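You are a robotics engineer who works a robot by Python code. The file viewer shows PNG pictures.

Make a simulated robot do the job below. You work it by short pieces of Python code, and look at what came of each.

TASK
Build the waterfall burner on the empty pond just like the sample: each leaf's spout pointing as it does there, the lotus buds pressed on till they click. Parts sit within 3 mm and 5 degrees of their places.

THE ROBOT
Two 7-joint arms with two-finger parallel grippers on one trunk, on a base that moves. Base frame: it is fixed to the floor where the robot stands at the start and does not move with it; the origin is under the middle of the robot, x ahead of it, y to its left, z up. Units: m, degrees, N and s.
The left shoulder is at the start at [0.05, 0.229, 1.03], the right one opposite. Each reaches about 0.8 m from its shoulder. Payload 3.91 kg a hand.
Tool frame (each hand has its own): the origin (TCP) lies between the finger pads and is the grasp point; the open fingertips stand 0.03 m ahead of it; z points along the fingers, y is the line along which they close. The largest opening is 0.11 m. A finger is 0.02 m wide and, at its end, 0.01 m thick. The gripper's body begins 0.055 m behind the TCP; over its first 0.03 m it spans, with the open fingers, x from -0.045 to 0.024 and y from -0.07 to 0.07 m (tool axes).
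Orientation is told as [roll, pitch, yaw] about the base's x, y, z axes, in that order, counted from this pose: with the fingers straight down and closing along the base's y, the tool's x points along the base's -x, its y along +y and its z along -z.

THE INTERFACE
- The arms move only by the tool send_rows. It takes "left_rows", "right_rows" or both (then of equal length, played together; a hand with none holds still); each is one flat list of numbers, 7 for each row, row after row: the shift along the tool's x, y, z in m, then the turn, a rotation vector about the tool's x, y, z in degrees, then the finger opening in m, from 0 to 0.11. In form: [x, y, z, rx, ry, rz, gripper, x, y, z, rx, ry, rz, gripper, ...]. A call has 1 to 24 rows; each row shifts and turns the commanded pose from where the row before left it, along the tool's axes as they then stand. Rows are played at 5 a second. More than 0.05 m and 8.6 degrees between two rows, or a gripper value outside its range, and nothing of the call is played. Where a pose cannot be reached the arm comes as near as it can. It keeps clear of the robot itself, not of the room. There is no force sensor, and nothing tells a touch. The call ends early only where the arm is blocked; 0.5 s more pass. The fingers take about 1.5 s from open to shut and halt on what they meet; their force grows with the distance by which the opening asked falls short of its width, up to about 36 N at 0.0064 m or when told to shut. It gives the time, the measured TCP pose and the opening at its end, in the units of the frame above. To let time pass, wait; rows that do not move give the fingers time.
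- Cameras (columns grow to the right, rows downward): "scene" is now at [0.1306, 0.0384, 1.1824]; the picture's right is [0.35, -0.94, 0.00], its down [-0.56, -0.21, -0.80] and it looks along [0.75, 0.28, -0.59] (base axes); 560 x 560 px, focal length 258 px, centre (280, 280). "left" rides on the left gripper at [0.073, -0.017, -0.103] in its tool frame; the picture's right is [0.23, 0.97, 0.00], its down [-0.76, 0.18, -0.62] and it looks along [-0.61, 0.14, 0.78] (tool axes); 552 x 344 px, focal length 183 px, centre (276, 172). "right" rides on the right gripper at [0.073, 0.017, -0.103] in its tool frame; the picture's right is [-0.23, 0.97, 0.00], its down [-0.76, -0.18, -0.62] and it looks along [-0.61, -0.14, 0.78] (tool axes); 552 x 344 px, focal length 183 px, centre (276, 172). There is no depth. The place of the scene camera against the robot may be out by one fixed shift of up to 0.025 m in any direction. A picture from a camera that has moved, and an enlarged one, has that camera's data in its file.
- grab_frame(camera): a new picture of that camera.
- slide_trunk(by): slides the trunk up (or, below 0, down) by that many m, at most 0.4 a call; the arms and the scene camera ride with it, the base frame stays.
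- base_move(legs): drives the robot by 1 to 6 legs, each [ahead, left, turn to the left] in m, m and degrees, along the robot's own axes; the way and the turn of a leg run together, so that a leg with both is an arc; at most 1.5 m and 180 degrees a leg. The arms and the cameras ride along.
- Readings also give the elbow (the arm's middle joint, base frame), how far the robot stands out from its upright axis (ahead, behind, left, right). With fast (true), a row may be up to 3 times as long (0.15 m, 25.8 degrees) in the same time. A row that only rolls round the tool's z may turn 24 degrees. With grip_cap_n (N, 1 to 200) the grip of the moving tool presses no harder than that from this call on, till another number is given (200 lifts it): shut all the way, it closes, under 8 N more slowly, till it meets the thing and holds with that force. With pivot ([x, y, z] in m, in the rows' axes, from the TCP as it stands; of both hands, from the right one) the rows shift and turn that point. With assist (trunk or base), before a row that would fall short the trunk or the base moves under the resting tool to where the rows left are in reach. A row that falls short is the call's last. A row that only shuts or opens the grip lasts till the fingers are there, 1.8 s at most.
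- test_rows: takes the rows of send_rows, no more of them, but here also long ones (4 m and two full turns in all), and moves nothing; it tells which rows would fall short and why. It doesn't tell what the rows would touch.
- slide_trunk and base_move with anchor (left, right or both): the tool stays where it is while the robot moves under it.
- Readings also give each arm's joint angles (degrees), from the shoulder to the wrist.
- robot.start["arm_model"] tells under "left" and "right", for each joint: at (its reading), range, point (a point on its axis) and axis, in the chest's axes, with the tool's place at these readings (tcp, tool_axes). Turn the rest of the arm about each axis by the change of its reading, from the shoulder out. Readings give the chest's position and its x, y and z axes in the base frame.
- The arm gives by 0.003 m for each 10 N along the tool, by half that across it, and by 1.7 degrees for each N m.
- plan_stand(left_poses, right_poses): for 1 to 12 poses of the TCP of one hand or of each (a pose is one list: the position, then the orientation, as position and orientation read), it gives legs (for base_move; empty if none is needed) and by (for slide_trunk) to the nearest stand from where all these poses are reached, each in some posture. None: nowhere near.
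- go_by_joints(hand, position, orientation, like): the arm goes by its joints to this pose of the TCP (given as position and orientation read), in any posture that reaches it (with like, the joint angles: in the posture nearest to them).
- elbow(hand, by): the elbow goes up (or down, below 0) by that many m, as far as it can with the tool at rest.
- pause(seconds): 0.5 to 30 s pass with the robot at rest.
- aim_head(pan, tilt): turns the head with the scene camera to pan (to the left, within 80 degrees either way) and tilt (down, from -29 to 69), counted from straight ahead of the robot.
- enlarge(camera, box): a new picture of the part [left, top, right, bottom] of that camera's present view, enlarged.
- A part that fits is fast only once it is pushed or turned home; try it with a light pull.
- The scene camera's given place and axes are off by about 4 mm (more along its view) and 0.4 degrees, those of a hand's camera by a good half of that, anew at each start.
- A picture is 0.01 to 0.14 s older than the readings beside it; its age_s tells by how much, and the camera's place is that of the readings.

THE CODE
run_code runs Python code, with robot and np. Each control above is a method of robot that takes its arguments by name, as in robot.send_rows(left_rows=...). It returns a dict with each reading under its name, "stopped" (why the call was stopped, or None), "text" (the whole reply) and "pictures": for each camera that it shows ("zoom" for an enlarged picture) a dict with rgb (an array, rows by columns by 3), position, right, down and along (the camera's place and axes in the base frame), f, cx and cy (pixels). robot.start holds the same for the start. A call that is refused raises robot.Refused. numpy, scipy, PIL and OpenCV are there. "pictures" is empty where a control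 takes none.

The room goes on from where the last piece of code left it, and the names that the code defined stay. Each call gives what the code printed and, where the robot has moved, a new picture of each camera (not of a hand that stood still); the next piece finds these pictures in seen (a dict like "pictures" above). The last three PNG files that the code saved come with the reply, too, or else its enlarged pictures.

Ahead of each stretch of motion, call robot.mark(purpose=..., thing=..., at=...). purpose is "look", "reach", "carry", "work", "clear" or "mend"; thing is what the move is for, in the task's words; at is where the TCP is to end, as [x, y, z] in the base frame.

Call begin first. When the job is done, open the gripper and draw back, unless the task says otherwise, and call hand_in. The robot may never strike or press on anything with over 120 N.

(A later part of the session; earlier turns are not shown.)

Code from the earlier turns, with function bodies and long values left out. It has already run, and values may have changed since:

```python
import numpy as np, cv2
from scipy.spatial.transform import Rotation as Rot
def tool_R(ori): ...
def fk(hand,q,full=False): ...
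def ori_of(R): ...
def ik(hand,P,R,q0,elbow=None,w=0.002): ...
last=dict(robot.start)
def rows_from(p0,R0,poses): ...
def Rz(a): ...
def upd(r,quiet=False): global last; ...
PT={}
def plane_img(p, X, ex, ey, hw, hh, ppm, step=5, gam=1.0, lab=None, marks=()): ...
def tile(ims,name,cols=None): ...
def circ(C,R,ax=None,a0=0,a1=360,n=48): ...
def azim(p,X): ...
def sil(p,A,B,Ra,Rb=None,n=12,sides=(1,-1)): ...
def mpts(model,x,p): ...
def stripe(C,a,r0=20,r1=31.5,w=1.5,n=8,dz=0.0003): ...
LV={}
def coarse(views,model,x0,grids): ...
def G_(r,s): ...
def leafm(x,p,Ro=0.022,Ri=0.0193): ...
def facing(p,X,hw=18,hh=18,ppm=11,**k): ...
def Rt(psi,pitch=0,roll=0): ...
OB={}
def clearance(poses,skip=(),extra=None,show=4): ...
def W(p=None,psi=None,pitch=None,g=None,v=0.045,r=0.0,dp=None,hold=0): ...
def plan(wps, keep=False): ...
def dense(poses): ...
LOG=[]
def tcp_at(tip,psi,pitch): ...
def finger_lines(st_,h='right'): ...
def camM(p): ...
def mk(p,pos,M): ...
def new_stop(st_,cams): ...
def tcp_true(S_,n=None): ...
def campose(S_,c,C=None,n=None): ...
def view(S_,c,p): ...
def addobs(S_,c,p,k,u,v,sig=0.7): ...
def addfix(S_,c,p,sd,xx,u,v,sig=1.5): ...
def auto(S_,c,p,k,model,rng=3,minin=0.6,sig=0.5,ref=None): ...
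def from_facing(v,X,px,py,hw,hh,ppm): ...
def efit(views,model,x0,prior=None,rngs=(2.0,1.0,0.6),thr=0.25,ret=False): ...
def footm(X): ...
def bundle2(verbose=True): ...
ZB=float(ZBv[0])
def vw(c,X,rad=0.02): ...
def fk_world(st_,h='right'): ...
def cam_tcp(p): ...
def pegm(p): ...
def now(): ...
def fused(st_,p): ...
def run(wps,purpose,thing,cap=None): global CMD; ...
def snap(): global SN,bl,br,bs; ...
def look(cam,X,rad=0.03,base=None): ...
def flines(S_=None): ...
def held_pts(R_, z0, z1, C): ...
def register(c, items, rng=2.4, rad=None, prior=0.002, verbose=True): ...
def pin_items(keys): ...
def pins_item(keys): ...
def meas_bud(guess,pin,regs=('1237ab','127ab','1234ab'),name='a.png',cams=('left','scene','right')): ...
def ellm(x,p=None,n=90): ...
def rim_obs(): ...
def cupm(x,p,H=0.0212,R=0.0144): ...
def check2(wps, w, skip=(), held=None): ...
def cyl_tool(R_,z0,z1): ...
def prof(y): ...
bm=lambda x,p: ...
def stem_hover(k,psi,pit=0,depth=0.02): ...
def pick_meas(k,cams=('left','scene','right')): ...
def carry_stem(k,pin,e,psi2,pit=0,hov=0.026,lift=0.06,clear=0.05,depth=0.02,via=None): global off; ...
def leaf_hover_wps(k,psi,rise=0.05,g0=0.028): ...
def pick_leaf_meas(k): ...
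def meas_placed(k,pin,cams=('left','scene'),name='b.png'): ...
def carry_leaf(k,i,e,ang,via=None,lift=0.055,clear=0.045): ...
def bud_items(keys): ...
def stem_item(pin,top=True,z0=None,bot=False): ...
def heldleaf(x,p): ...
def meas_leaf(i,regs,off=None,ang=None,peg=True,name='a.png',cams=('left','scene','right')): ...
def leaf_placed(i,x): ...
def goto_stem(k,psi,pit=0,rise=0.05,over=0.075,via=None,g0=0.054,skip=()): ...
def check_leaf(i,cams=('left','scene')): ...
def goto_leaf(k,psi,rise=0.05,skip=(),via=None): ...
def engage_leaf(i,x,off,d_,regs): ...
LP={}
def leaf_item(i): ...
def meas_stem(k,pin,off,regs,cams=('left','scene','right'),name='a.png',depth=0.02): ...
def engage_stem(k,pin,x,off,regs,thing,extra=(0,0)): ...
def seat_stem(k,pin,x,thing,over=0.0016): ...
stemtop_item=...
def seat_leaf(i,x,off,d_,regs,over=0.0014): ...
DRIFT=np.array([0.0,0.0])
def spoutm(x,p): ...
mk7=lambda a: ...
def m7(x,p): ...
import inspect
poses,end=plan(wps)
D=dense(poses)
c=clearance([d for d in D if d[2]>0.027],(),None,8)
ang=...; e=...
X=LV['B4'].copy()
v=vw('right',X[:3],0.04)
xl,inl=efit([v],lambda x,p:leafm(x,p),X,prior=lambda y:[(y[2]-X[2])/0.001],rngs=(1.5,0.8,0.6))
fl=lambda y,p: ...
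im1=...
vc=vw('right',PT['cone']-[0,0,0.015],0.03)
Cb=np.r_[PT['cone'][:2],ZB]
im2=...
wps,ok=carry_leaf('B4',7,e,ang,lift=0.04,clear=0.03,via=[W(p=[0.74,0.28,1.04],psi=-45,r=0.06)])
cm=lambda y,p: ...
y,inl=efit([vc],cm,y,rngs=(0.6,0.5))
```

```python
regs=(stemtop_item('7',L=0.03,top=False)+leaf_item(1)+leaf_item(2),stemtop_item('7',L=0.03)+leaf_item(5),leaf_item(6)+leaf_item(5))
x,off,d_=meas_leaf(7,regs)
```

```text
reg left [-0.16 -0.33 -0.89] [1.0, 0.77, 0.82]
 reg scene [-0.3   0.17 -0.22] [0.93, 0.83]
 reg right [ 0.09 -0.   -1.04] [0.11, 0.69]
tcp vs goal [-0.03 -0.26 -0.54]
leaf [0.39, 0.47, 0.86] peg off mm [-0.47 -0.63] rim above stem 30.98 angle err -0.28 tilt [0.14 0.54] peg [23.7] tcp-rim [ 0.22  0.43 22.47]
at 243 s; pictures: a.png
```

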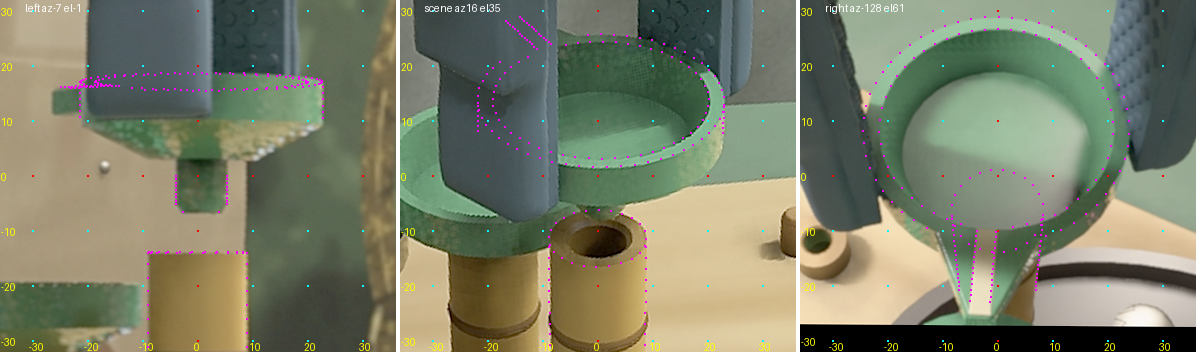

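```python
print(DRIFT)
x,off,d_,good=engage_leaf(7,x,off,d_,regs);print(good)
if good:
    x=seat_leaf(7,x,off,d_,regs)
```

```text
[0. 0.]
t 244.1 rows 4 goal [0.6358 0.4287 1.0161] fused-goal mm [-1.3  1.  -0.3] ori err [-0.26 -0.   -0.38] w 0.0415 q [14.5, 112.7, -18.2, 109.1, -69.6, 80.6, 27.6]
 reg left [-0.59 -0.47 -0.71] [1.0, 0.78, 0.81]
 reg scene [-1.41 -0.36  0.69] [0.43, 0.85]
 reg right [ 0.45 -0.65 -1.01] [0.14, 0.68]
tcp vs goal [-0.84  0.38 -1.34]
leaf [0.25, 0.33, 0.77] peg off mm [-0.75  0.63] rim above stem 18.81 angle err -0.2 tilt [0.07 0.44] peg [] tcp-rim [ 0.2   0.41 22.37]
True
t 244.9 rows 3 goal [0.6363 0.4286 1.0101] fused-goal mm [-1.9  0.6  0.8] ori err [-0.26 -0.03 -0.42] w 0.0415 q [14.6, 112.5, -19.1, 109.3, -70.1, 80.0, 27.6]
 reg left [-0.35 -0.44 -0.75] [1.0, 0.8, 0.86]
 reg scene [-0.28  0.14 -0.14] [0.3, 0.82]
 reg right [ 1.28 -0.84 -0.85] [0.12, 0.65]
tcp vs goal [-0.67 -0.27 -0.06]
leaf [0.3, 0.39, 0.84] peg off mm [-0.09 -0.15] rim above stem 14.06 angle err -0.4 tilt [-0.07  0.45] peg [] tcp-rim [ 0.2   0.33 22.39]
at 245 s; pictures: scene, right, a.png, b.png
```

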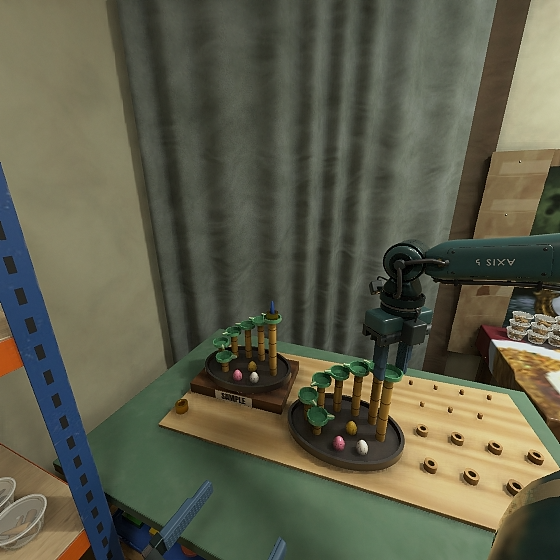

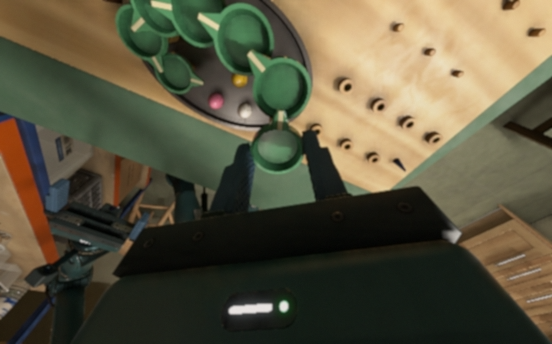

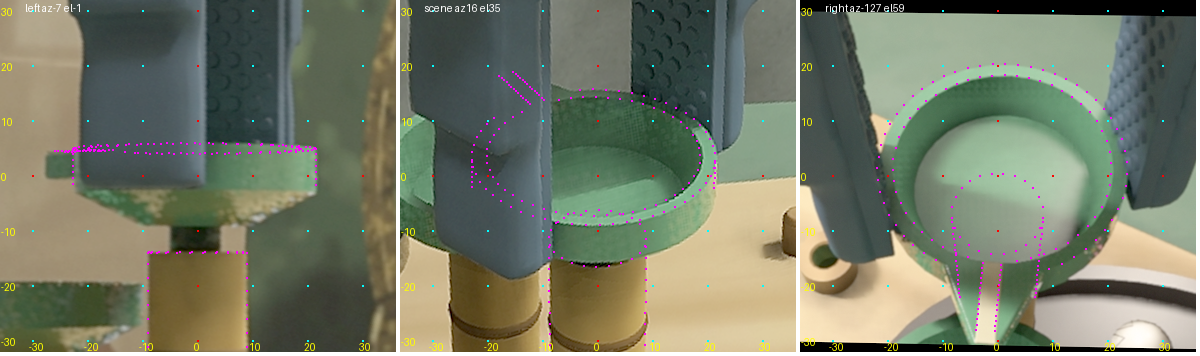

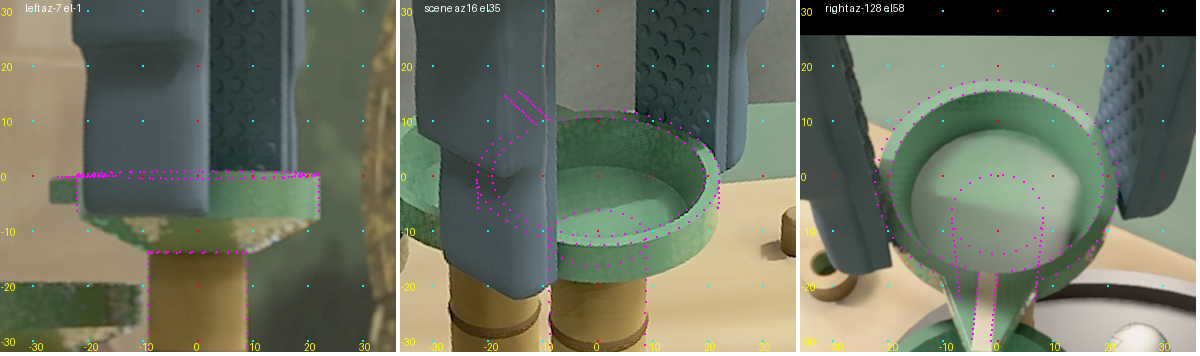

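```python
LP[7]=np.array(x[:4]);print(LP[7],OB['S7'],OB['S6'],OB['S1'])
print({k:v for k,v in last.items() if 'elbow' in k or 'position' in k})
OB['Scone']=[0.6034,0.7044,0.015,1.0,1.061]
def cup_wps(psi,pitch,C=None):
    C=PT['cup'] if C is None else C
    T=tcp_at(C-[0,0,0.008],psi,pitch);P0=now()[0]
    return [W(g=0.054),W(p=P0+[0,0,0.04],v=0.022,r=0.02),W(p=[0.47,0.60,1.02],psi=-100,pitch=pitch*0.6,g=0.05,r=0.08),W(p=T+[0,0,0.075],psi=psi,pitch=pitch,g=0.044,r=0.03),W(p=T+[0,0,0.036],v=0.02,r=0.005),W(p=T+[0,0,0.016],v=0.007)],T
for pitch in (6,9,12,15):
    wps,T=cup_wps(-95,pitch)
    print(pitch,T);check2(wps+[W(p=T,v=0.01)],0,skip=('L7','L7s','cup'))
```

```text
[   0.6354    0.428     0.9877 -312.5955] [np.float64(0.6044611809953319), np.float64(0.7046480250405386), 0.033, 0.84, 1.0566] [np.float64(0.631422454348886), np.float64(0.7347513036325067), 0.033, 0.84, 0.9965999999999999] [np.float64(0.5276010000243567), np.float64(0.8108329144253048), 0.033, 0.84, 0.8966]
{'left_position': [0.3019, 0.4839, 0.9098], 'left_elbow': [-0.182, 0.4119, 0.8755], 'right_position': [0.6358, 0.4301, 1.0112], 'right_elbow': [0.6289, 0.1328, 1.2453], 'chest position': [0.1085, 0.1718, 1.1324]}
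6 [0.3981 0.8064 0.852 ]
20 rows; right hand would fall short: row 11, 12, 13, 14, 15, 16, 18, 20 (row 11: joint 1, 2 at its end (1 is at the shoulder); short by 0.017 m and 0.0 degrees; another posture of the arm reaches the last pose; with assist the robot looks for a place from which the rows are in reach) {'board': 12.4, 'L6': 15.6, 'B': 17.9, 'pl1': 24.7, 'pl2': 25.4}
9 [0.3979 0.8049 0.8518]
20 rows; right hand would fall short: row 11, 12, 13, 14, 15, 16, 18, 20 (row 11: joint 1, 2 at its end (1 is at the shoulder); short by 0.009 m and 0.0 degrees; another posture of the arm reaches the last pose; with assist the robot looks for a place from which the rows are in reach) {'board': 11.8, 'L6': 15.6, 'B': 17.9, 'pl1': 24.7, 'pl0': 25.7}
12 [0.3978 0.8033 0.8516]
20 rows; right hand would fall short: row 12, 13, 14, 15, 16, 18, 20 (row 12: joint 1, 2 at its end (1 is at the shoulder); short by 0.045 m and 1.0 degrees; another posture of the arm reaches the last pose; with assist the robot looks for a place from which the rows are in reach) {'board': 11.3, 'L6': 15.6, 'B': 17.9, 'pl1': 24.7, 'pl0': 25.8}
15 [0.3977 0.8018 0.8512]
20 rows; right hand would fall short: row 12, 13, 14, 15, 16, 17, 19 (row 12: joint 1, 2 at its end (1 is at the shoulder); short by 0.037 m and 1.0 degrees; another posture of the arm reaches the last pose; with assist the robot looks for a place from which the rows are in reach) {'board': 10.8, 'L6': 15.6, 'B': 17.9, 'pl1': 24.8, 'pl0': 25.9}
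at 245 s; pictures: scene
```

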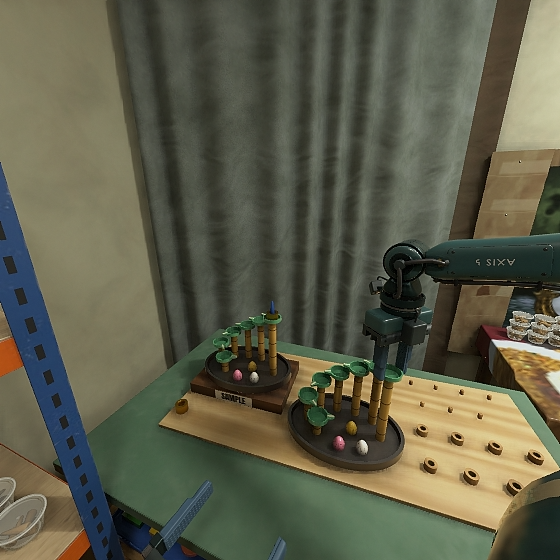

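```python
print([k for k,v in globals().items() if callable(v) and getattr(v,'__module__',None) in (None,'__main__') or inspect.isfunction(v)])
m=robot.start['arm_model']['right'];print(m)
print({k:v for k,v in last.items() if k not in('pictures','text')})
for L in LOG[::3]:print(np.round(L['cmd'],3),L['st']['right_joint angles'],L['st']['right_elbow'])
```

```text
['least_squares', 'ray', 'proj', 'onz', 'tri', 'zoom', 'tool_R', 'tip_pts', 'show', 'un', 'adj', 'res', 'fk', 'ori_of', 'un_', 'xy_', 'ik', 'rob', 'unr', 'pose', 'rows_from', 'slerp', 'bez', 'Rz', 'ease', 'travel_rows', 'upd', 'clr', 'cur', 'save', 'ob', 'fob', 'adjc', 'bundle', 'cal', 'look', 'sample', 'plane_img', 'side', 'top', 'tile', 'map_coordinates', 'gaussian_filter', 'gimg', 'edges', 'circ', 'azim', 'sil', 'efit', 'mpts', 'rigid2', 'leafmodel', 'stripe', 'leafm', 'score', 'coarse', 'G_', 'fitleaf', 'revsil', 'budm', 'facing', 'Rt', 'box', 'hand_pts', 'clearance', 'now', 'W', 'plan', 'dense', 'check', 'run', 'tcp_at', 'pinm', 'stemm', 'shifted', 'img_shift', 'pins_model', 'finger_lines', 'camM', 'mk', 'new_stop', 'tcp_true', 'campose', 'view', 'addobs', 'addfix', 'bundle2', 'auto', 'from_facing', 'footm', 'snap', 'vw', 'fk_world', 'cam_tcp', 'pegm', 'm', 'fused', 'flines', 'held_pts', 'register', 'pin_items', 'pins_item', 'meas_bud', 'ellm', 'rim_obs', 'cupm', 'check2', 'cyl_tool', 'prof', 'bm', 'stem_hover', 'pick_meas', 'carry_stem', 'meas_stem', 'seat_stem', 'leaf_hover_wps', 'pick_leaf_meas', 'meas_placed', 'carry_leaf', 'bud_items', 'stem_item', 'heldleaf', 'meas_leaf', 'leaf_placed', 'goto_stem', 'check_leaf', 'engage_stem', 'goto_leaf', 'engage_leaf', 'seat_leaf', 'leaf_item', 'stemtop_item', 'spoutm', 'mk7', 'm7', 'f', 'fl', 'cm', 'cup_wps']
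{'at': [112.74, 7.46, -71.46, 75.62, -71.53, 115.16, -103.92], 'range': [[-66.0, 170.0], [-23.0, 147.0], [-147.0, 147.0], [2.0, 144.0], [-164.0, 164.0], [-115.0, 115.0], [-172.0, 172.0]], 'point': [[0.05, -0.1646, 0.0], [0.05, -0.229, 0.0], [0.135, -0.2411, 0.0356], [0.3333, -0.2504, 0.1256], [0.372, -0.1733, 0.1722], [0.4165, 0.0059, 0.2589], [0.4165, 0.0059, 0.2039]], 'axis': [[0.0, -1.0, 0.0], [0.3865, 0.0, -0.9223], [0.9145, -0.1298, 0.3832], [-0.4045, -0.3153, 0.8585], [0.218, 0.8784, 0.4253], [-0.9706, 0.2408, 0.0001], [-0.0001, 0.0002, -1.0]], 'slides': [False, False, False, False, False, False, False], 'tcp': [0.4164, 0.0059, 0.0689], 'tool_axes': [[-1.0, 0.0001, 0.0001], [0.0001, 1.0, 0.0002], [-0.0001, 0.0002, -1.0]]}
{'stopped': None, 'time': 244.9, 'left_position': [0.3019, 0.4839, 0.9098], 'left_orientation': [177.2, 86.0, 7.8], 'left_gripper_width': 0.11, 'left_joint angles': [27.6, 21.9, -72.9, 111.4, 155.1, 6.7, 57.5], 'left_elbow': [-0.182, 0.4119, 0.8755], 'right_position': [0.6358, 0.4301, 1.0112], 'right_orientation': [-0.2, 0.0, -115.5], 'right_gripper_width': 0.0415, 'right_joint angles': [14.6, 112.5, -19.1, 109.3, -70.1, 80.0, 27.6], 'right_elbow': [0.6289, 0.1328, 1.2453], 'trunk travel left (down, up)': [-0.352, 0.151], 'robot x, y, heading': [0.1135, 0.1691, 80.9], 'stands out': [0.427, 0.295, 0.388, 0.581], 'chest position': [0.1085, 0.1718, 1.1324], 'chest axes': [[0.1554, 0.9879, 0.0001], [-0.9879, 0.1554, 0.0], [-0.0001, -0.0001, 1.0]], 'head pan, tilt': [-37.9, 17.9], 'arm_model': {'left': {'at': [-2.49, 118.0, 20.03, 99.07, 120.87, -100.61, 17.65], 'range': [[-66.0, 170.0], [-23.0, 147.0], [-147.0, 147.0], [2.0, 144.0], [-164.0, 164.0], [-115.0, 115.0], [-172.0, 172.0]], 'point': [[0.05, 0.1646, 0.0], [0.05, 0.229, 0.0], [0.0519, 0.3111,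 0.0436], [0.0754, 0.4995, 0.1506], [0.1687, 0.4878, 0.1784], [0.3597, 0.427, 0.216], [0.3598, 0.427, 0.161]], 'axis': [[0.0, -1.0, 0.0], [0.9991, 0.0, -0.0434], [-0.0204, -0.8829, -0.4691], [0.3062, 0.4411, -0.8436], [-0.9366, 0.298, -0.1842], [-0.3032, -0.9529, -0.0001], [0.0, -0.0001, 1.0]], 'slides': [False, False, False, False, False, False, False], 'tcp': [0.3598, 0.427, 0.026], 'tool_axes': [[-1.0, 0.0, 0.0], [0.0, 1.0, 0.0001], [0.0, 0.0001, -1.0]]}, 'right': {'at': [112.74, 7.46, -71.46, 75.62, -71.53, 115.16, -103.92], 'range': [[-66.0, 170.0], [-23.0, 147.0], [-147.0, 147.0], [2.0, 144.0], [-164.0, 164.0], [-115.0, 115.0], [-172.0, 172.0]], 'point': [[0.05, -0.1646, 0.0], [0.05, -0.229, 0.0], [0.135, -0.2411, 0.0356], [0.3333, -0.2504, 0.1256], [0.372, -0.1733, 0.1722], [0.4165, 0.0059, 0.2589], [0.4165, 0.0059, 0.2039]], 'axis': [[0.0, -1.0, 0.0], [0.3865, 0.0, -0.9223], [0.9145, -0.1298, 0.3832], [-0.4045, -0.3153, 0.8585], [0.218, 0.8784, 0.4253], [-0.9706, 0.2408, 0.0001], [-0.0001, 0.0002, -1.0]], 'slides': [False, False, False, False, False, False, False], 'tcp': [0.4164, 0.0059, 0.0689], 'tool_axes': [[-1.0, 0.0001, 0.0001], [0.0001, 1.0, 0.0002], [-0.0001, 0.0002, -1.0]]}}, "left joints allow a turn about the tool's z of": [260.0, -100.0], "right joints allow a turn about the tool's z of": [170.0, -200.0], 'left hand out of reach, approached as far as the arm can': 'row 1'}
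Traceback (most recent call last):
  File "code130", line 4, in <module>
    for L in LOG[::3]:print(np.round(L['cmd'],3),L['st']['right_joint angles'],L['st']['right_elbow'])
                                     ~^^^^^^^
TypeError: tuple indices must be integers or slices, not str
at 245 s; pictures: none, as the robot has not moved
```

```python
Cx=np.array(last['chest axes']).T;C0=np.array(last['chest position'])
def ikw(P,R,q0,el=None):
    q,dp,dr,pts=ik('right',Cx.T@(np.asarray(P)-C0),Cx.T@R,np.array(q0,float),None if el is None else Cx.T@(np.asarray(el)-C0));return q,dp,dr,C0+pts@Cx.T
for pitch in (6,9,12,15):
    T=tcp_at(PT['cup']-[0,0,0.008],-95,pitch)
    for dz in (0,0.075,0.15):
        q,dp,dr,pts=ikw(T+[0,0,dz],Rt(-95,pitch),[75,30,-70,60,-90,100,20]);print(pitch,dz,q.round(0),round(dp*1e3,1),round(dr,1),pts[3].round(3))
def tst(wps):
    poses,end=plan(wps);P0,o=now();return robot.test_rows(right_rows=rows_from(P0,tool_R(o),poses if len(poses)<=24 else poses[::-2][::-1]))['text'][:130]
P0=now()[0]
for via in ([0.62,0.56,1.03],[0.55,0.5,1.03],[0.48,0.47,1.04],[0.68,0.5,1.03]):
  for ps in (-140,-100,-60):
    T=tcp_at(PT['cup']-[0,0,0.008],-95,12)
    print(via,ps,tst([W(g=0.054),W(p=P0+[0,0,0.03],v=0.022,r=0.02),W(p=via,psi=ps,pitch=0,r=0.05),W(p=T+[0,0,0.075],psi=-95,pitch=12,g=0.044,r=0.03),W(p=T,v=0.03)]))
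```

```text
6 0 [  80.    3.  -80.   14. -102.   77.    7.] 0.0 0.0 [0.387 0.489 1.083]
6 0.075 [  86.    9.  -78.   26. -103.   85.   13.] 0.0 0.0 [0.417 0.487 1.114]
6 0.15 [  93.    7.  -78.   22. -102.   92.   11.] 0.0 0.0 [0.408 0.488 1.154]
9 0 [  78.   11.  -79.   30. -106.   76.   15.] 0.0 0.0 [0.428 0.478 1.073]
9 0.075 [  84.   14.  -77.   36. -105.   84.   18.] 0.0 0.0 [0.443 0.478 1.107]
9 0.15 [  92.   13.  -76.   34. -103.   90.   17.] 0.0 0.0 [0.438 0.481 1.146]
12 0 [  77.   15.  -78.   39. -108.   74.   20.] 0.0 0.0 [0.449 0.47  1.067]
12 0.075 [  83.   17.  -77.   44. -107.   82.   22.] 0.0 0.0 [0.461 0.471 1.101]
12 0.15 [  90.   16.  -75.   42. -105.   89.   21.] 0.0 0.0 [0.458 0.474 1.139]
15 0 [  76.   18.  -78.   46. -111.   72.   24.] 0.0 0.0 [0.465 0.462 1.062]
15 0.075 [  82.   20.  -76.   50. -109.   80.   25.] 0.0 0.0 [0.475 0.464 1.095]
15 0.15 [  89.   19.  -75.   49. -107.   87.   24.] 0.0 0.0 [0.473 0.468 1.133]
[0.62, 0.56, 1.03] -140 right hand would fall short: row 11, 12, 13, 14, 15 (row 11: joint 1, 2 at its end (1 is at the shoulder); short by 0.046 m and 6.
[0.62, 0.56, 1.03] -100 right hand would fall short: row 11, 12, 13, 14, 15 (row 11: joint 1, 2 at its end (1 is at the shoulder); short by 0.044 m and 2.
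[0.62, 0.56, 1.03] -60 right hand would fall short: row 14, 15, 16, 17, 18 (row 14: joint 1, 2 at its end (1 is at the shoulder); short by 0.043 m and 5.
[0.55, 0.5, 1.03] -140 right hand would fall short: row 11, 12, 13, 14, 15 (row 11: joint 1, 2 at its end (1 is at the shoulder); short by 0.035 m and 4.
[0.55, 0.5, 1.03] -100 right hand would fall short: row 11, 12, 13, 14, 15 (row 11: joint 1, 2 at its end (1 is at the shoulder); short by 0.035 m and 1.
[0.55, 0.5, 1.03] -60 right hand would fall short: row 14, 15, 16, 17, 18 (row 14: joint 1, 2 at its end (1 is at the shoulder); short by 0.031 m and 3.
[0.48, 0.47, 1.04] -140 right hand would fall short: row 12, 13, 14, 15, 16 (row 12: joint 1, 2 at its end (1 is at the shoulder); short by 0.039 m and 5.
[0.48, 0.47, 1.04] -100 right hand would fall short: row 12, 13, 14, 15, 16 (row 12: joint 1, 2 at its end (1 is at the shoulder); short by 0.035 m and 1.
[0.48, 0.47, 1.04] -60 right hand would fall short: row 15, 16, 17, 18, 19 (row 15: joint 1, 2 at its end (1 is at the shoulder); short by 0.037 m and 4.
[0.68, 0.5, 1.03] -140 right hand would fall short: row 12, 13, 14, 15, 16 (row 12: joint 1, 2 at its end (1 is at the shoulder); short by 0.041 m and 4.
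[0.68, 0.5, 1.03] -100 right hand would fall short: row 12, 13, 14, 15, 16 (row 12: joint 1, 2 at its end (1 is at the shoulder); short by 0.045 m and 1.
[0.68, 0.5, 1.03] -60 right hand would fall short: row 16, 17, 18, 19, 20 (row 16: joint 1, 2 at its end (1 is at the shoulder); short by 0.044 m and 4.
at 245 s; pictures: scene
```

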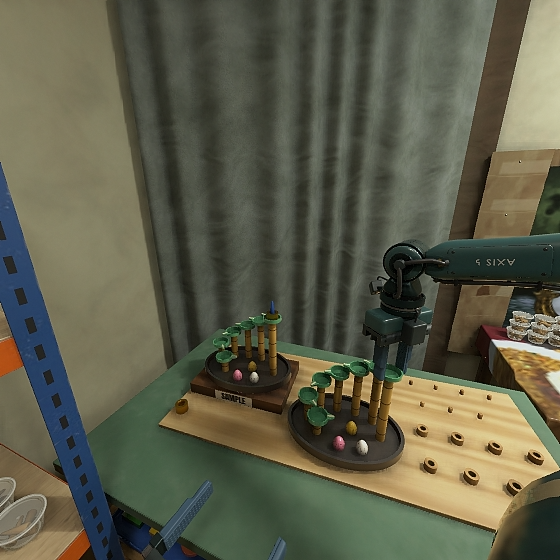

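```python
qn=last['right_joint angles']
for z0,Pe,pe in((1.06,[0.40,0.79,0.97],12),(1.06,[0.44,0.66,1.05],12),(1.06,[0.50,0.55,1.06],12)):
    qa,dp,dr,pts=ikw([0.636,0.4286,z0],Rt(-115.5,0),qn)
    qb,dp,dr,ptsb=ikw(Pe,Rt(-95,pe),[80,30,-65,60,-95,100,20],el=None);print('from',qa.round(0),'to',qb.round(0),dp,dr)
    ps=[]
    for t in np.linspace(0,1,11):
        p,r,pts=fk('right',qa+(qb-qa)*t,True);P=C0+Cx@p;R=Cx@r;ps.append((P,R,0.054))
        print('  ',P.round(3),np.round(ori_of(R),0),(C0+Cx@pts[3]).round(3),(C0+Cx@pts[5]).round(3))
    print(clearance(ps,(),None,6))
```

```text
from [ 14. 116. -13. 106. -65.  86.  26.] to [  85.   20.  -72.   51. -109.   89.   24.] 3.0574573112489106e-08 5.2860055818176635e-06
   [0.636 0.429 1.06 ] [  -0.    0. -116.] [0.619 0.129 1.263] [0.636 0.429 1.25 ]
   [0.661 0.441 1.033] [  -6.    2. -120.] [0.637 0.128 1.213] [0.676 0.426 1.221]
   [0.673 0.462 0.999] [ -12.    2. -122.] [0.648 0.141 1.165] [0.702 0.436 1.185]
   [0.672 0.493 0.964] [ -16.    2. -123.] [0.652 0.167 1.121] [0.713 0.46  1.146]
   [0.656 0.532 0.932] [ -19.    1. -122.] [0.649 0.203 1.085] [0.707 0.497 1.112]
   [0.628 0.578 0.909] [ -20.    0. -120.] [0.638 0.248 1.06 ] [0.685 0.544 1.087]
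   [0.59  0.626 0.896] [ -20.    1. -116.] [0.62  0.297 1.047] [0.648 0.595 1.075]
   [0.546 0.674 0.896] [ -18.    2. -111.] [0.594 0.347 1.047] [0.598 0.646 1.077]
   [0.497 0.718 0.909] [ -14.    4. -106.] [0.561 0.394 1.059] [0.537 0.692 1.092]
   [0.448 0.757 0.933] [  -8.    8. -101.] [0.522 0.434 1.081] [0.469 0.727 1.12 ]
   [0.4  0.79 0.97] [ -0.  12. -95.] [0.478 0.465 1.111] [0.397 0.751 1.156]
{'S7': -32.4, 'S6': -23.0, 'Scone': -13.8, 'L5': -6.5, 'L4': -4.0, 'L4s': -2.7}
from [ 14. 116. -13. 106. -65.  86.  26.] to [  84.   44.  -63.   91. -102.  104.   38.] 5.10291096673822e-08 1.4979984528363422e-05
   [0.636 0.429 1.06 ] [  -0.    0. -116.] [0.619 0.129 1.263] [0.636 0.429 1.25 ]
   [0.644 0.431 1.042] [  -4.    1. -118.] [0.632 0.124 1.225] [0.655 0.424 1.231]
   [0.645 0.441 1.022] [  -7.    1. -118.] [0.643 0.129 1.188] [0.665 0.428 1.21 ]
   [0.638 0.459 1.004] [ -10.    1. -118.] [0.65  0.144 1.154] [0.666 0.442 1.191]
   [0.623 0.483 0.989] [ -12.    1. -117.] [0.653 0.167 1.124] [0.658 0.464 1.175]
   [0.603 0.513 0.981] [ -13.    1. -114.] [0.651 0.198 1.102] [0.641 0.491 1.166]
   [0.577 0.544 0.98 ] [ -13.    2. -111.] [0.646 0.234 1.087] [0.615 0.523 1.165]
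   [0.546 0.577 0.987] [ -12.    4. -108.] [0.636 0.273 1.081] [0.581 0.554 1.172]
   [0.513 0.608 1.001] [  -9.    6. -104.] [0.622 0.312 1.085] [0.539 0.582 1.188]
   [0.477 0.636 1.023] [ -5.   9. -99.] [0.604 0.35  1.098] [0.49  0.605 1.21 ]
   [0.44 0.66 1.05] [ -0.  12. -95.] [0.581 0.384 1.118] [0.437 0.621 1.236]
{'L6': -6.8, 'L7s': -1.5, 'L7': -0.9, 'L6s': 1.4, 'L5': 4.2, 'D': 5.2}
from [ 14. 116. -13. 106. -65.  86.  26.] to [ 81.  67. -57. 111. -92. 105.  38.] 7.798899918449536e-08 1.9268866880571923e-05
   [0.636 0.429 1.06 ] [  -0.    0. -116.] [0.619 0.129 1.263] [0.636 0.429 1.25 ]
   [0.637 0.425 1.049] [  -2.    0. -116.] [0.628 0.121 1.236] [0.643 0.421 1.239]
   [0.633 0.428 1.037] [  -5.    0. -116.] [0.636 0.12  1.21 ] [0.646 0.42  1.227]
   [0.625 0.435 1.027] [  -6.    1. -115.] [0.643 0.124 1.184] [0.643 0.423 1.216]
   [0.614 0.446 1.02 ] [  -8.    1. -114.] [0.648 0.135 1.161] [0.635 0.432 1.208]
   [0.599 0.461 1.016] [  -9.    2. -112.] [0.651 0.151 1.142] [0.623 0.444 1.204]
   [0.582 0.479 1.016] [  -9.    3. -109.] [0.653 0.172 1.127] [0.606 0.459 1.204]
   [0.563 0.497 1.021] [  -8.    5. -106.] [0.653 0.196 1.117] [0.584 0.474 1.208]
   [0.543 0.516 1.03 ] [  -6.    7. -102.] [0.65  0.222 1.112] [0.558 0.489 1.217]
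   [0.522 0.534 1.043] [ -4.   9. -99.] [0.646 0.25  1.114] [0.529 0.501 1.23 ]
   [0.5  0.55 1.06] [ -0.  12. -95.] [0.639 0.277 1.122] [0.497 0.511 1.246]
{'L7': -6.2, 'L7s': 1.1, 'B': 9.4, 'L6': 15.2, 'D': 33.0, 'L6s': 33.2}
at 245 s; pictures: none, as the robot has not moved
```

```python
P0=now()[0]
wps=[W(g=0.054),W(p=P0+[0,0,0.016],v=0.012,r=0.004),W(p=P0+[0,0,0.042],psi=-108,pitch=5,v=0.022)]
ok,c=check2(wps,0,skip=('L7','L7s'))
if ok:
    run(wps,'clear','leaf',cap=10)
    register('left',stemtop_item('7',L=0.03,top=False)+leaf_item(1)+leaf_item(2));register('scene',leaf_item(5)+leaf_item(2)+leaf_item(1))
    x7=check_leaf(7)
    print(last['right_elbow'])
    T=tcp_at(PT['cup']-[0,0,0.008],-95,12)
    print(tst([W(p=[0.47,0.60,1.03],psi=-100,pitch=10,g=0.05,r=0.08),W(p=T+[0,0,0.075],psi=-95,pitch=12,g=0.044,r=0.03),W(p=T,v=0.03)]))
```

```text
4 rows; every row is in reach {'L6': 15.6, 'B': 17.9, 'D': 34.5, 'L6s': 52.5, 'L5': 53.9}
t 246.4 rows 4 goal [0.6363 0.4286 1.0521] fused-goal mm [ 1.2 -1.6  1. ] ori err [-0.02 -0.16 -0.21] w 0.0535 q [22.3, 115.4, -20.4, 110.0, -68.3, 81.1, 19.1]
 reg left [-0.26 -0.47 -0.78] [1.0, 0.83, 0.81]
 reg scene [-0.26  0.17 -0.12] [0.84, 0.95, 0.92]
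leaf 7 [0.64, 0.75] off pin mm [-0.05  0.11] rim above floor 165.5 want 165.4 angle err -0.39 tilt [-0.5 -0.7]
[0.6176, 0.1127, 1.2554]
right hand would fall short: row 9, 10, 11, 12, 13 (row 9: joint 1, 2 at its end (1 is at the shoulder); short by 0.028 m and 1.0
at 246 s; pictures: scene, right, 1648_zoom.png, 1649_zoom.png, 1650_zoom.png
```

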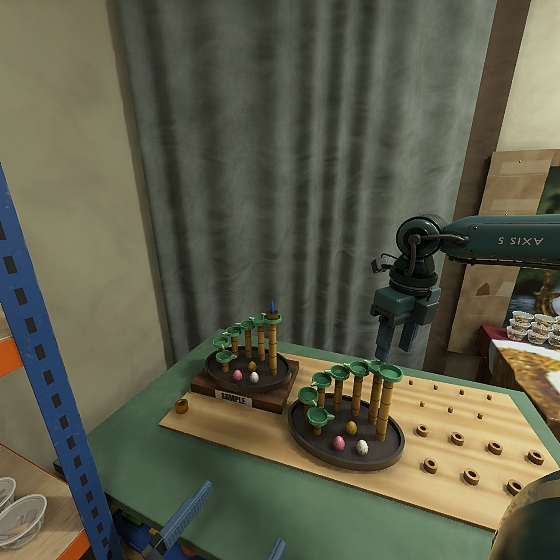

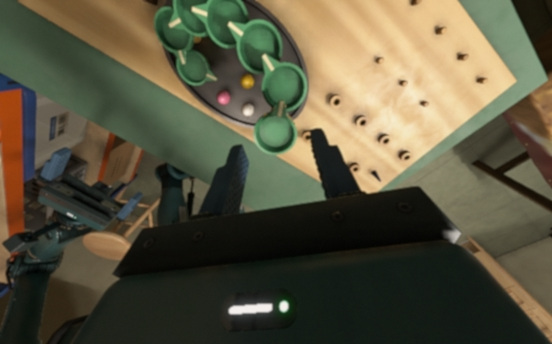

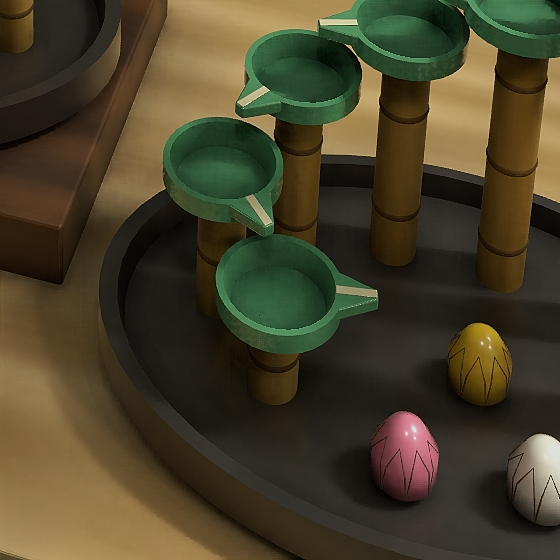

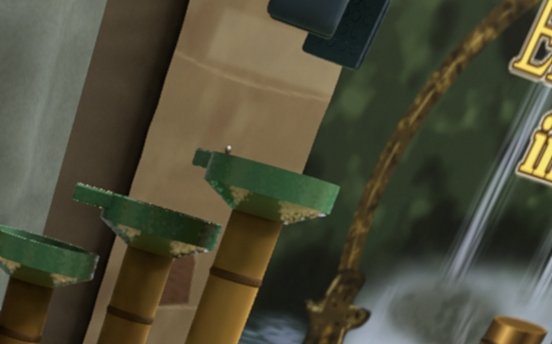

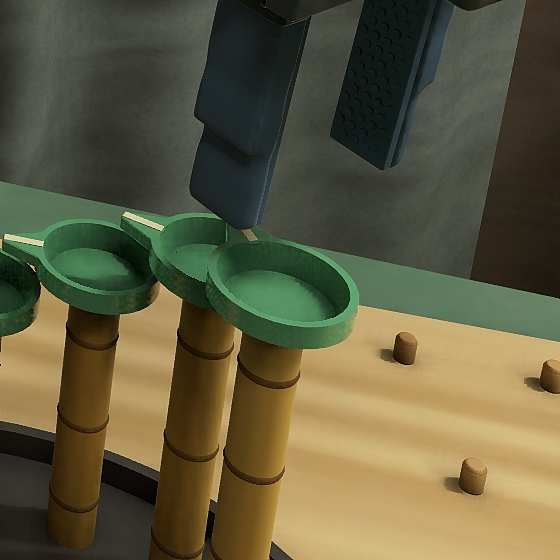

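```python
LP[7]=x7[:4].copy();leaf_placed(7,x7)
q=np.array(last['right_joint angles']);P,R=fk_world(last)
for ez in (1.22,1.19,1.16,1.13,1.11,1.09):
    q,dp,dr,pts=ikw(P,R,q,el=[0.65,0.12,ez]);print(ez,q.round(0),round(dp*1e3,1),pts[3].round(3))
robot.mark(purpose='reach',thing='brass cup',at=[round(float(v),4) for v in now()[0]])
r=upd(robot.elbow(hand='right',by=-0.125));print(r['text'][:300])
snap();print((SN['P']-now()[0])*1e3)
print(tst([W(p=[0.47,0.60,1.03],psi=-100,pitch=10,g=0.05,r=0.08),W(p=T+[0,0,0.075],psi=-95,pitch=12,g=0.044,r=0.03),W(p=T,v=0.03)]))
```

```text
1.22 [ 31. 107. -22. 110. -75.  90.  22.] 0.0 [0.633 0.112 1.215]
1.19 [ 39. 102. -26. 110. -78.  95.  23.] 0.0 [0.64  0.116 1.188]
1.16 [ 54.  98. -38. 110. -82. 100.  24.] 0.0 [0.645 0.122 1.163]
1.13 [ 78.  95. -58. 110. -84. 104.  25.] 0.0 [0.647 0.127 1.145]
1.11 [104.  95. -82. 110. -86. 106.  25.] 0.0 [0.648 0.132 1.134]
1.09 [ 138.   95. -114.  110.  -88.  109.   25.] 0.0 [0.649 0.137 1.12 ]
t 248.9 stopped None
  left [0.3018, 0.484, 0.9097] [177.3, 86.0, 7.9] 0.11 [28.2, 22.1, -73.5, 111.5, 151.8, 7.0, 61.3] [-0.1834, 0.4146, 0.8739]
  right [0.6365, 0.4282, 1.0522] [-0.1, 5.0, -108.2] 0.0535 [102.4, 94.7, -80.7, 110.1, -85.5, 106.2, 25.1] [0.6492, 0.1322, 1.1328]
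  chest [0.1099, 0.1732, 1.1315] base [0.1135, 0.1691, 80.9] [0.421, 0.295, 0.389, 0.594]
time: 248.9
left_position: [0.3018, 0.484, 0.9097]
left_orientation: [177.3, 86.0, 7.9]
left_gripper_width: 0.11
left_joint angles: [28.2, 22.1, -73.5, 111.5, 151.8, 7.0, 61.3]
left_elbow: [-0.1834, 0.4146, 0.8739]
right_position: [0.6365, 0.4282, 1.0522]
right_orientation: [-0.1, 5.0, -108.2]
right
[ 1.1528 -0.5776  0.2582]
every row is in reach
at 249 s; pictures: scene
```

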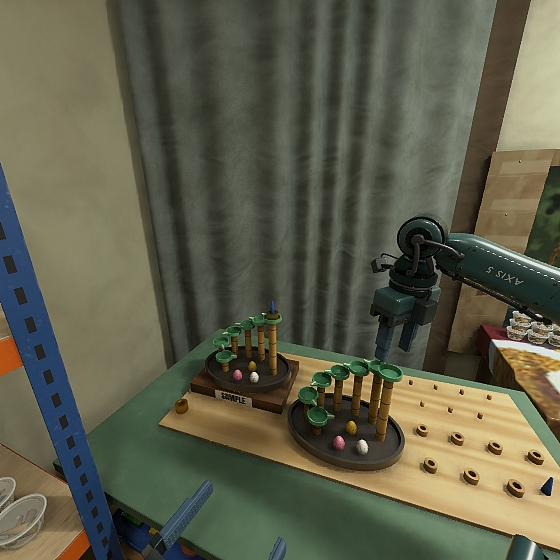

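```python
T=tcp_at(PT['cup']-[0,0,0.008],-95,12)
wps=[W(p=[0.47,0.60,1.04],psi=-100,pitch=10,g=0.05,r=0.1),W(p=T+[0,0,0.085],psi=-95,pitch=12,g=0.046,r=0.035),W(p=T+[0,0,0.038],v=0.02,r=0.005),W(p=T+[0,0,0.018],v=0.007)]
ok,c=check2(wps,0);ok2,c2=check2(wps+[W(p=T,v=0.01)],0,skip=('cup',))
if ok and ok2 and min(c.values())>3:
    run(wps,'reach','brass cup')
    print(last['right_elbow'])
    X=PT['cup0'].copy();Vv=[vw(c_,X+[0,0,0.012],0.03) for c_ in('right','scene')]
    tile([facing(v,X+[0,0,0.012],28,28,8,marks=mpts(cupm,X,v),gam=0.6) for v in Vv],'a.png')
```

```text
16 rows; every row is in reach {'cup': 12.7, 'pl1': 24.1, 'pl0': 25.3, 'pl2': 25.4, 'pl3': 29.0}
18 rows; every row is in reach {'board': 11.3, 'pl1': 23.9, 'pl0': 25.1, 'pl2': 25.2, 'pl3': 28.0}
t 252.4 rows 16 goal [0.3978 0.8033 0.8696] fused-goal mm [0.3 1.2 0.5] ori err [ 0.13 -0.01  0.15] w 0.046 q [82.1, 16.3, -88.3, 41.0, -99.2, 72.8, 21.7]
[0.454, 0.472, 1.0887]
at 252 s; pictures: scene, right, a.png
```

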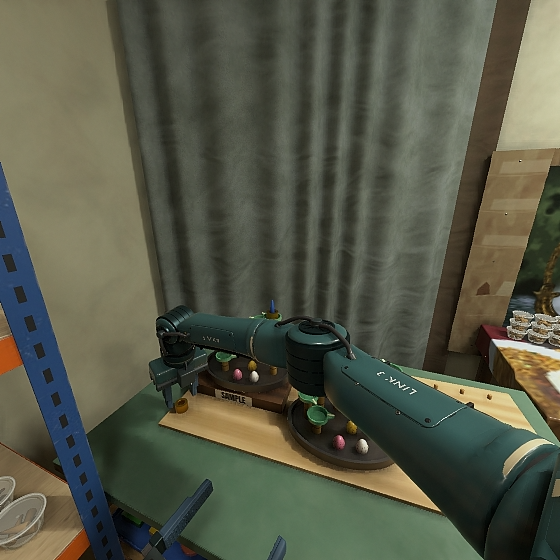

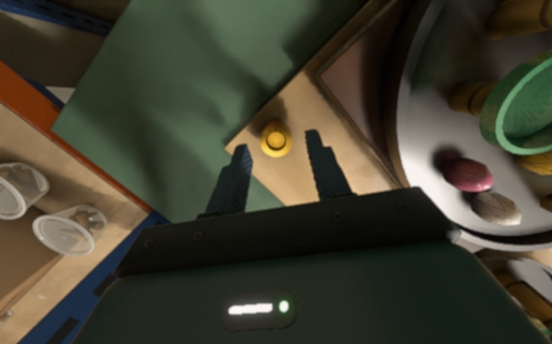

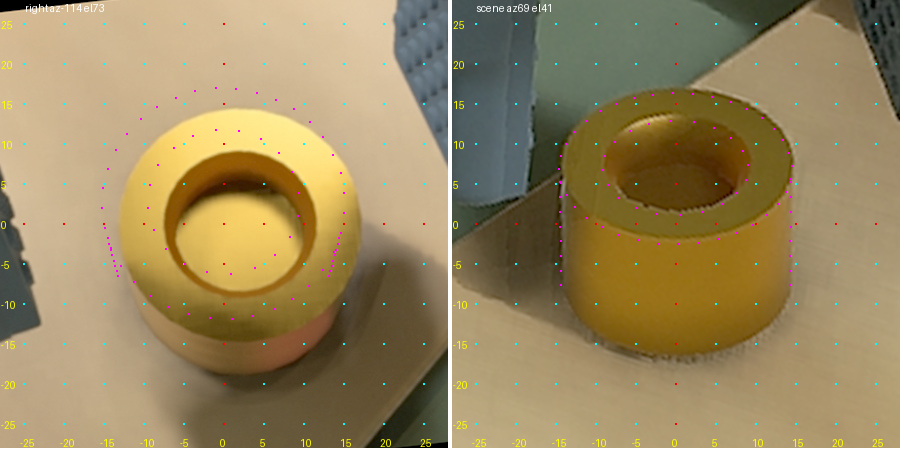

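```python
X=PT['cup0'].copy();v=Vv[0];P,R=tcp_true(SN)
def cupt(x,p,R_=0.0144,Rb=0.009):
    B=np.array(x[:3]);a=azim(p,B)
    return [circ(B+[0,0,0.0212],R_,n=40),circ(B+[0,0,0.0212],Rb,n=30)]
xc=coarse([v],cupt,X,{0:G_(4,0.5),1:G_(4,0.5)})
m2=lambda y,p:cupt(y,p,y[3],y[4])
xc,inl=efit([v],m2,np.r_[xc,0.0144,0.009],prior=lambda y:[(y[2]-X[2])/0.0003],rngs=(0.9,0.7,0.6));print(xc,inl,(xc[:3]-X)*1e3)
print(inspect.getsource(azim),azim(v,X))
Ct=xc[:3]+[0,0,0.0212]
vs_=Vv[1];xs,inl=efit([vs_],m2,np.r_[X,0.0144,0.009],prior=lambda y:[(y[2]-X[2])/0.0003],rngs=(0.9,0.7,0.6));print('scene',xs,inl,(xs[:3]-X)*1e3)
# joint fit for the height
xj,inl=efit([v,vs_],lambda y,p:cupt(y,p,xc[3],xc[4]),(xc[:3]+xs[:3])/2,rngs=(2.0,1.2,0.8));print('joint',(xj-X)*1e3,inl)
ims=[]
for vv,cc in((v,Ct),(vs_,xs[:3]+[0,0,0.0212])):
    ims.append(facing(vv,cc,18,18,12,marks=[circ(cc,xc[4])[0],circ(cc,xc[3])[0],circ(cc-[0,0,0.008],0.008,n=24)[0]],gam=0.7))
tile(ims,'a.png');print(P,now()[0],(P-now()[0])*1e3)
```

```text
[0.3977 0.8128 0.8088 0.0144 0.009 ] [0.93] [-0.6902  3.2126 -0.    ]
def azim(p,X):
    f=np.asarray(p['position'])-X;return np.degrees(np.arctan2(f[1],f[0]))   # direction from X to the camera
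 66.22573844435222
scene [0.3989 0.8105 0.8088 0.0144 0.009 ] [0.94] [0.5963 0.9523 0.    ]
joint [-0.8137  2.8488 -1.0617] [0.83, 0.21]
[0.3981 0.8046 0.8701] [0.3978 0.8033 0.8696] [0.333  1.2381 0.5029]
at 252 s; pictures: a.png
```

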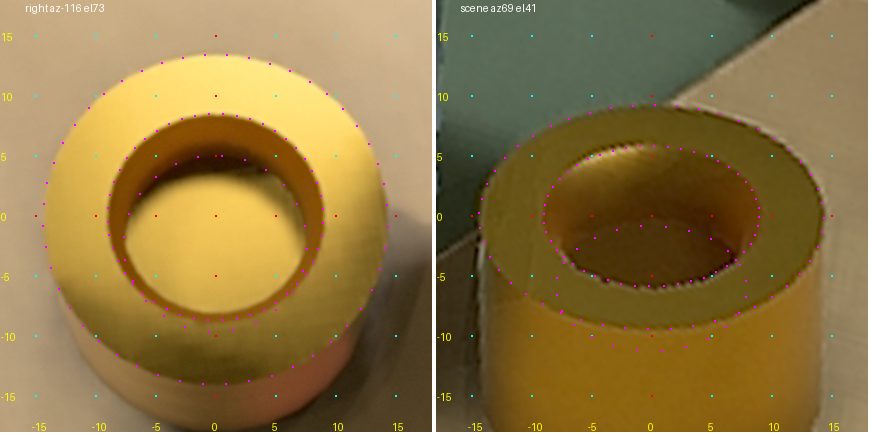

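```python
Tg=tcp_at(Ct-[0,0,0.0076],-95,12)-(P-now()[0])+[0,0.0,0]
print(Tg,Tg-now()[0])
Rg=Rt(-95,12);tip0=0.03*Rg[:,2]
held=np.r_[[Rg.T@(tip0+[0.0144*np.cos(a),0.0144*np.sin(a),z]) for a in np.linspace(0,6.28,16) for z in(0.0076,-0.003,-0.0136)]]
Hc=tcp_at(LP[7][:3]+[0,0,0.007+0.0136],-95,12);print(Hc)
wps=[W(p=Tg+[0,0,0.010],v=0.008,r=0.003),W(p=Tg,v=0.007),W(g=0.0),W(p=Tg+[0,0,0.016],v=0.008,r=0.002),W(p=Tg+[0,-0.003,0.09],v=0.025,r=0.04),W(p=[0.47,0.62,1.06],v=0.04,r=0.08),W(p=Hc+[0,0,0.028],v=0.04,r=0.02),W(p=Hc+[0,0,0.014],v=0.014,r=0.004),W(p=Hc,v=0.006)]
ok,c=check2(wps,0.028,skip=('cup',),held=held);c.pop('board',None)
if ok and min(c.values())>3:
    run(wps,'carry','brass cup',cap=14)
    del OB['cup']
```

```text
[0.3968 0.8053 0.8512] [-0.001   0.002  -0.0183]
[0.6344 0.4216 1.0378]
24 rows; every row is in reach {'board': -0.5, 'L7': 7.0, 'L7s': 9.6, 'B': 21.9, 'pl1': 24.0}
t 258.8 rows 24 goal [0.6344 0.4216 1.0378] fused-goal mm [-0.8  0.2  0.6] ori err [ 0.23 -0.06  0.17] w 0.0281 q [100.2, 101.2, -80.3, 115.8, -85.6, 96.9, 10.9]
at 259 s; pictures: scene, right
```

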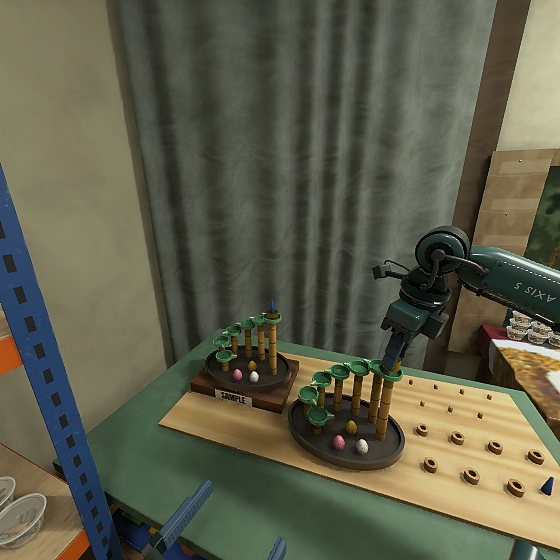

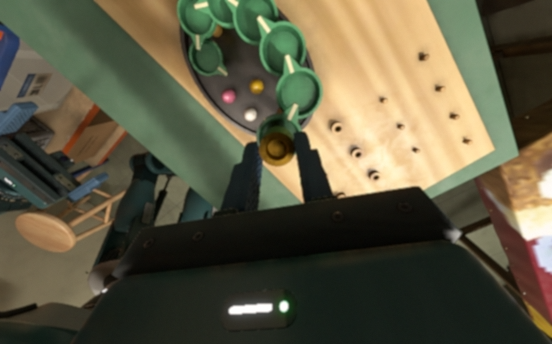

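```python
def cuph(x,p,H=0.0212,R_=0.0144):
    B=np.array(x[:3]);M=Rot.from_rotvec([x[3],x[4],0]).as_matrix();ax=M[:,2];a=azim(p,B)
    if p.get('cam')=='right':return [circ(B+ax*H,R_,ax=M,n=40),circ(B+ax*H,0.009,ax=M,n=30)]
    o=[sil(p,B+ax*0.001,B+ax*0.014,R_,n=12),circ(B,R_,ax=M,a0=a-80,a1=a+80,n=24)]
    if p.get('cam')=='scene':o+=[circ(B+ax*H,R_,ax=M,n=30)]
    return o
def meas_cup(off=None,name='a.png',regs=None):
    regs=regs or (stemtop_item('7',L=0.03,top=False)+leaf_item(1)+leaf_item(2),leaf_item(7)+leaf_item(5)+leaf_item(4),leaf_item(6)+leaf_item(7))
    for c,it in zip(('left','scene','right'),regs):register(c,it)
    P,R=tcp_true(SN);print('tcp vs goal',((P-now()[0])*1e3).round(2))
    g=P+0.03*R[:,2]-[0,0,0.0136] if off is None else P-off
    Vv=[vw(c,g+[0,0,0.004],0.035) for c in('left','scene','right')]
    x=coarse(Vv,cuph,np.r_[g,0,0],{0:G_(2,0.5),1:G_(2,0.5),2:G_(2,0.5)})
    x,inl=efit(Vv,cuph,x,prior=lambda y:y[3:5]/0.05,rngs=(0.9,0.7,0.6))
    print('cup',inl,'bottom vs rim centre mm',((x[:3]-LP[7][:3])*1e3).round(2),'tilt',np.degrees(x[3:5]).round(2),'tcp-bottom',((P-x[:3])*1e3).round(2))
    tile([facing(v,LP[7][:3]+[0,0,0.008],30,28,6.6,marks=mpts(cuph,x,v)+mpts(leafm,LP[7],v)[:1],gam=0.6,step=10) for v in Vv],name)
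    return x,P-x[:3]
x,off=meas_cup()
```

```text
reg left [-0.24 -0.4  -0.85] [0.95, 0.82, 0.84]
 reg scene [-0.3   0.24 -0.26] [0.6, 0.81, 0.96]
 reg right [-1.   -1.15 -0.71] [0.75, 0.33]
tcp vs goal [-1.79 -0.99 -0.09]
cup [0.73, 0.28, 0.67] bottom vs rim centre mm [-0.07 -0.65  8.08] tilt [-0.84 -4.21] tcp-bottom [-2.26 -6.55 41.77]
at 259 s; pictures: a.png
```

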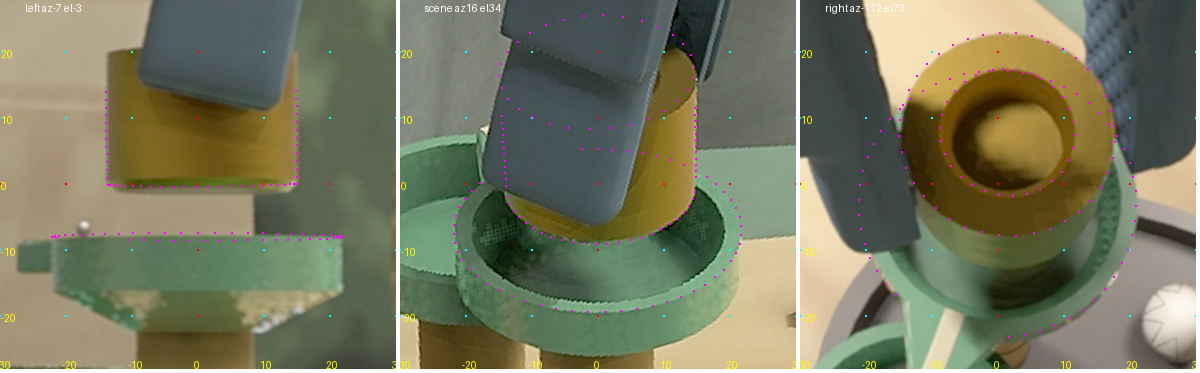

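```python
SN['n']['right'][:3]=0
a7=LP[7][3]
it7=[(LP[7][:3],0.034,lambda p:[circ(LP[7][:3],0.022,a0=a7+22,a1=a7+110,n=20),circ(LP[7][:3],0.0193,a0=a7-30,a1=a7+110,n=30),stripe(LP[7][:3],a7,n=12)])]
register('right',it7+leaf_item(6))
def cuph(x,p,H=0.0212,R_=0.0144):
    B=np.array(x[:3]);M=Rot.from_rotvec([x[3],x[4],0]).as_matrix();ax=M[:,2];a=azim(p,B)
    if p.get('cam')=='right':return [circ(B+ax*H,R_,ax=M,n=40),circ(B+ax*H,0.009,ax=M,n=30)]
    if p.get('cam')=='scene':return [sil(p,B+ax*0.002,B+ax*0.019,R_,n=12,sides=(1,-1)),circ(B+ax*0.0005,R_-0.0003,ax=M,a0=a-60,a1=a+80,n=24),circ(B+ax*H,R_,ax=M,a0=a+50,a1=a+130,n=14)]
    return [sil(p,B+ax*0.002,B+ax*0.019,R_,n=14),circ(B+ax*H,R_,ax=M,a0=a-85,a1=a-45,n=8),circ(B,R_-0.001,ax=M,a0=a+110,a1=a+250,n=16)]
Vv=[vw(c,x[:3]+[0,0,0.004],0.035) for c in('left','scene','right')]
for vs in (Vv,Vv[:2],[Vv[0],Vv[2]]):
    x1=coarse(vs,cuph,np.r_[x[:3],0,0],{0:G_(2,0.5),1:G_(1,0.5),2:G_(1,0.5)})
    x1,inl=efit(vs,cuph,x1,prior=lambda y:[y[3]/0.05,y[4]/0.002],rngs=(0.9,0.7,0.6))
    print(inl,((x1[:3]-LP[7][:3])*1e3).round(2),np.degrees(x1[3:]).round(2))
    if len(vs)==3:x=x1
tile([facing(v,LP[7][:3]+[0,0,0.008],30,28,6.6,marks=mpts(cuph,x,v)+mpts(leafm,LP[7],v)[:2],gam=0.6,step=10) for v in Vv],'a.png')
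P,R=tcp_true(SN);off=P-x[:3];print((P-now()[0])*1e3,off*1e3)
```

```text
reg right [-0.99 -1.15 -0.8 ] [0.61, 0.74]
[0.81, 0.44, 0.84] [-1.6  -0.54  7.02] [ 0.16 -0.  ]
[0.79, 0.52] [-0.69 -0.55  6.99] [-0.06 -0.  ]
[0.81, 0.84] [-1.65 -0.53  6.95] [ 0.21 -0.02]
[-1.7743 -0.9881 -0.183 ] [-0.7179 -6.6635 42.7374]
at 259 s; pictures: a.png
```

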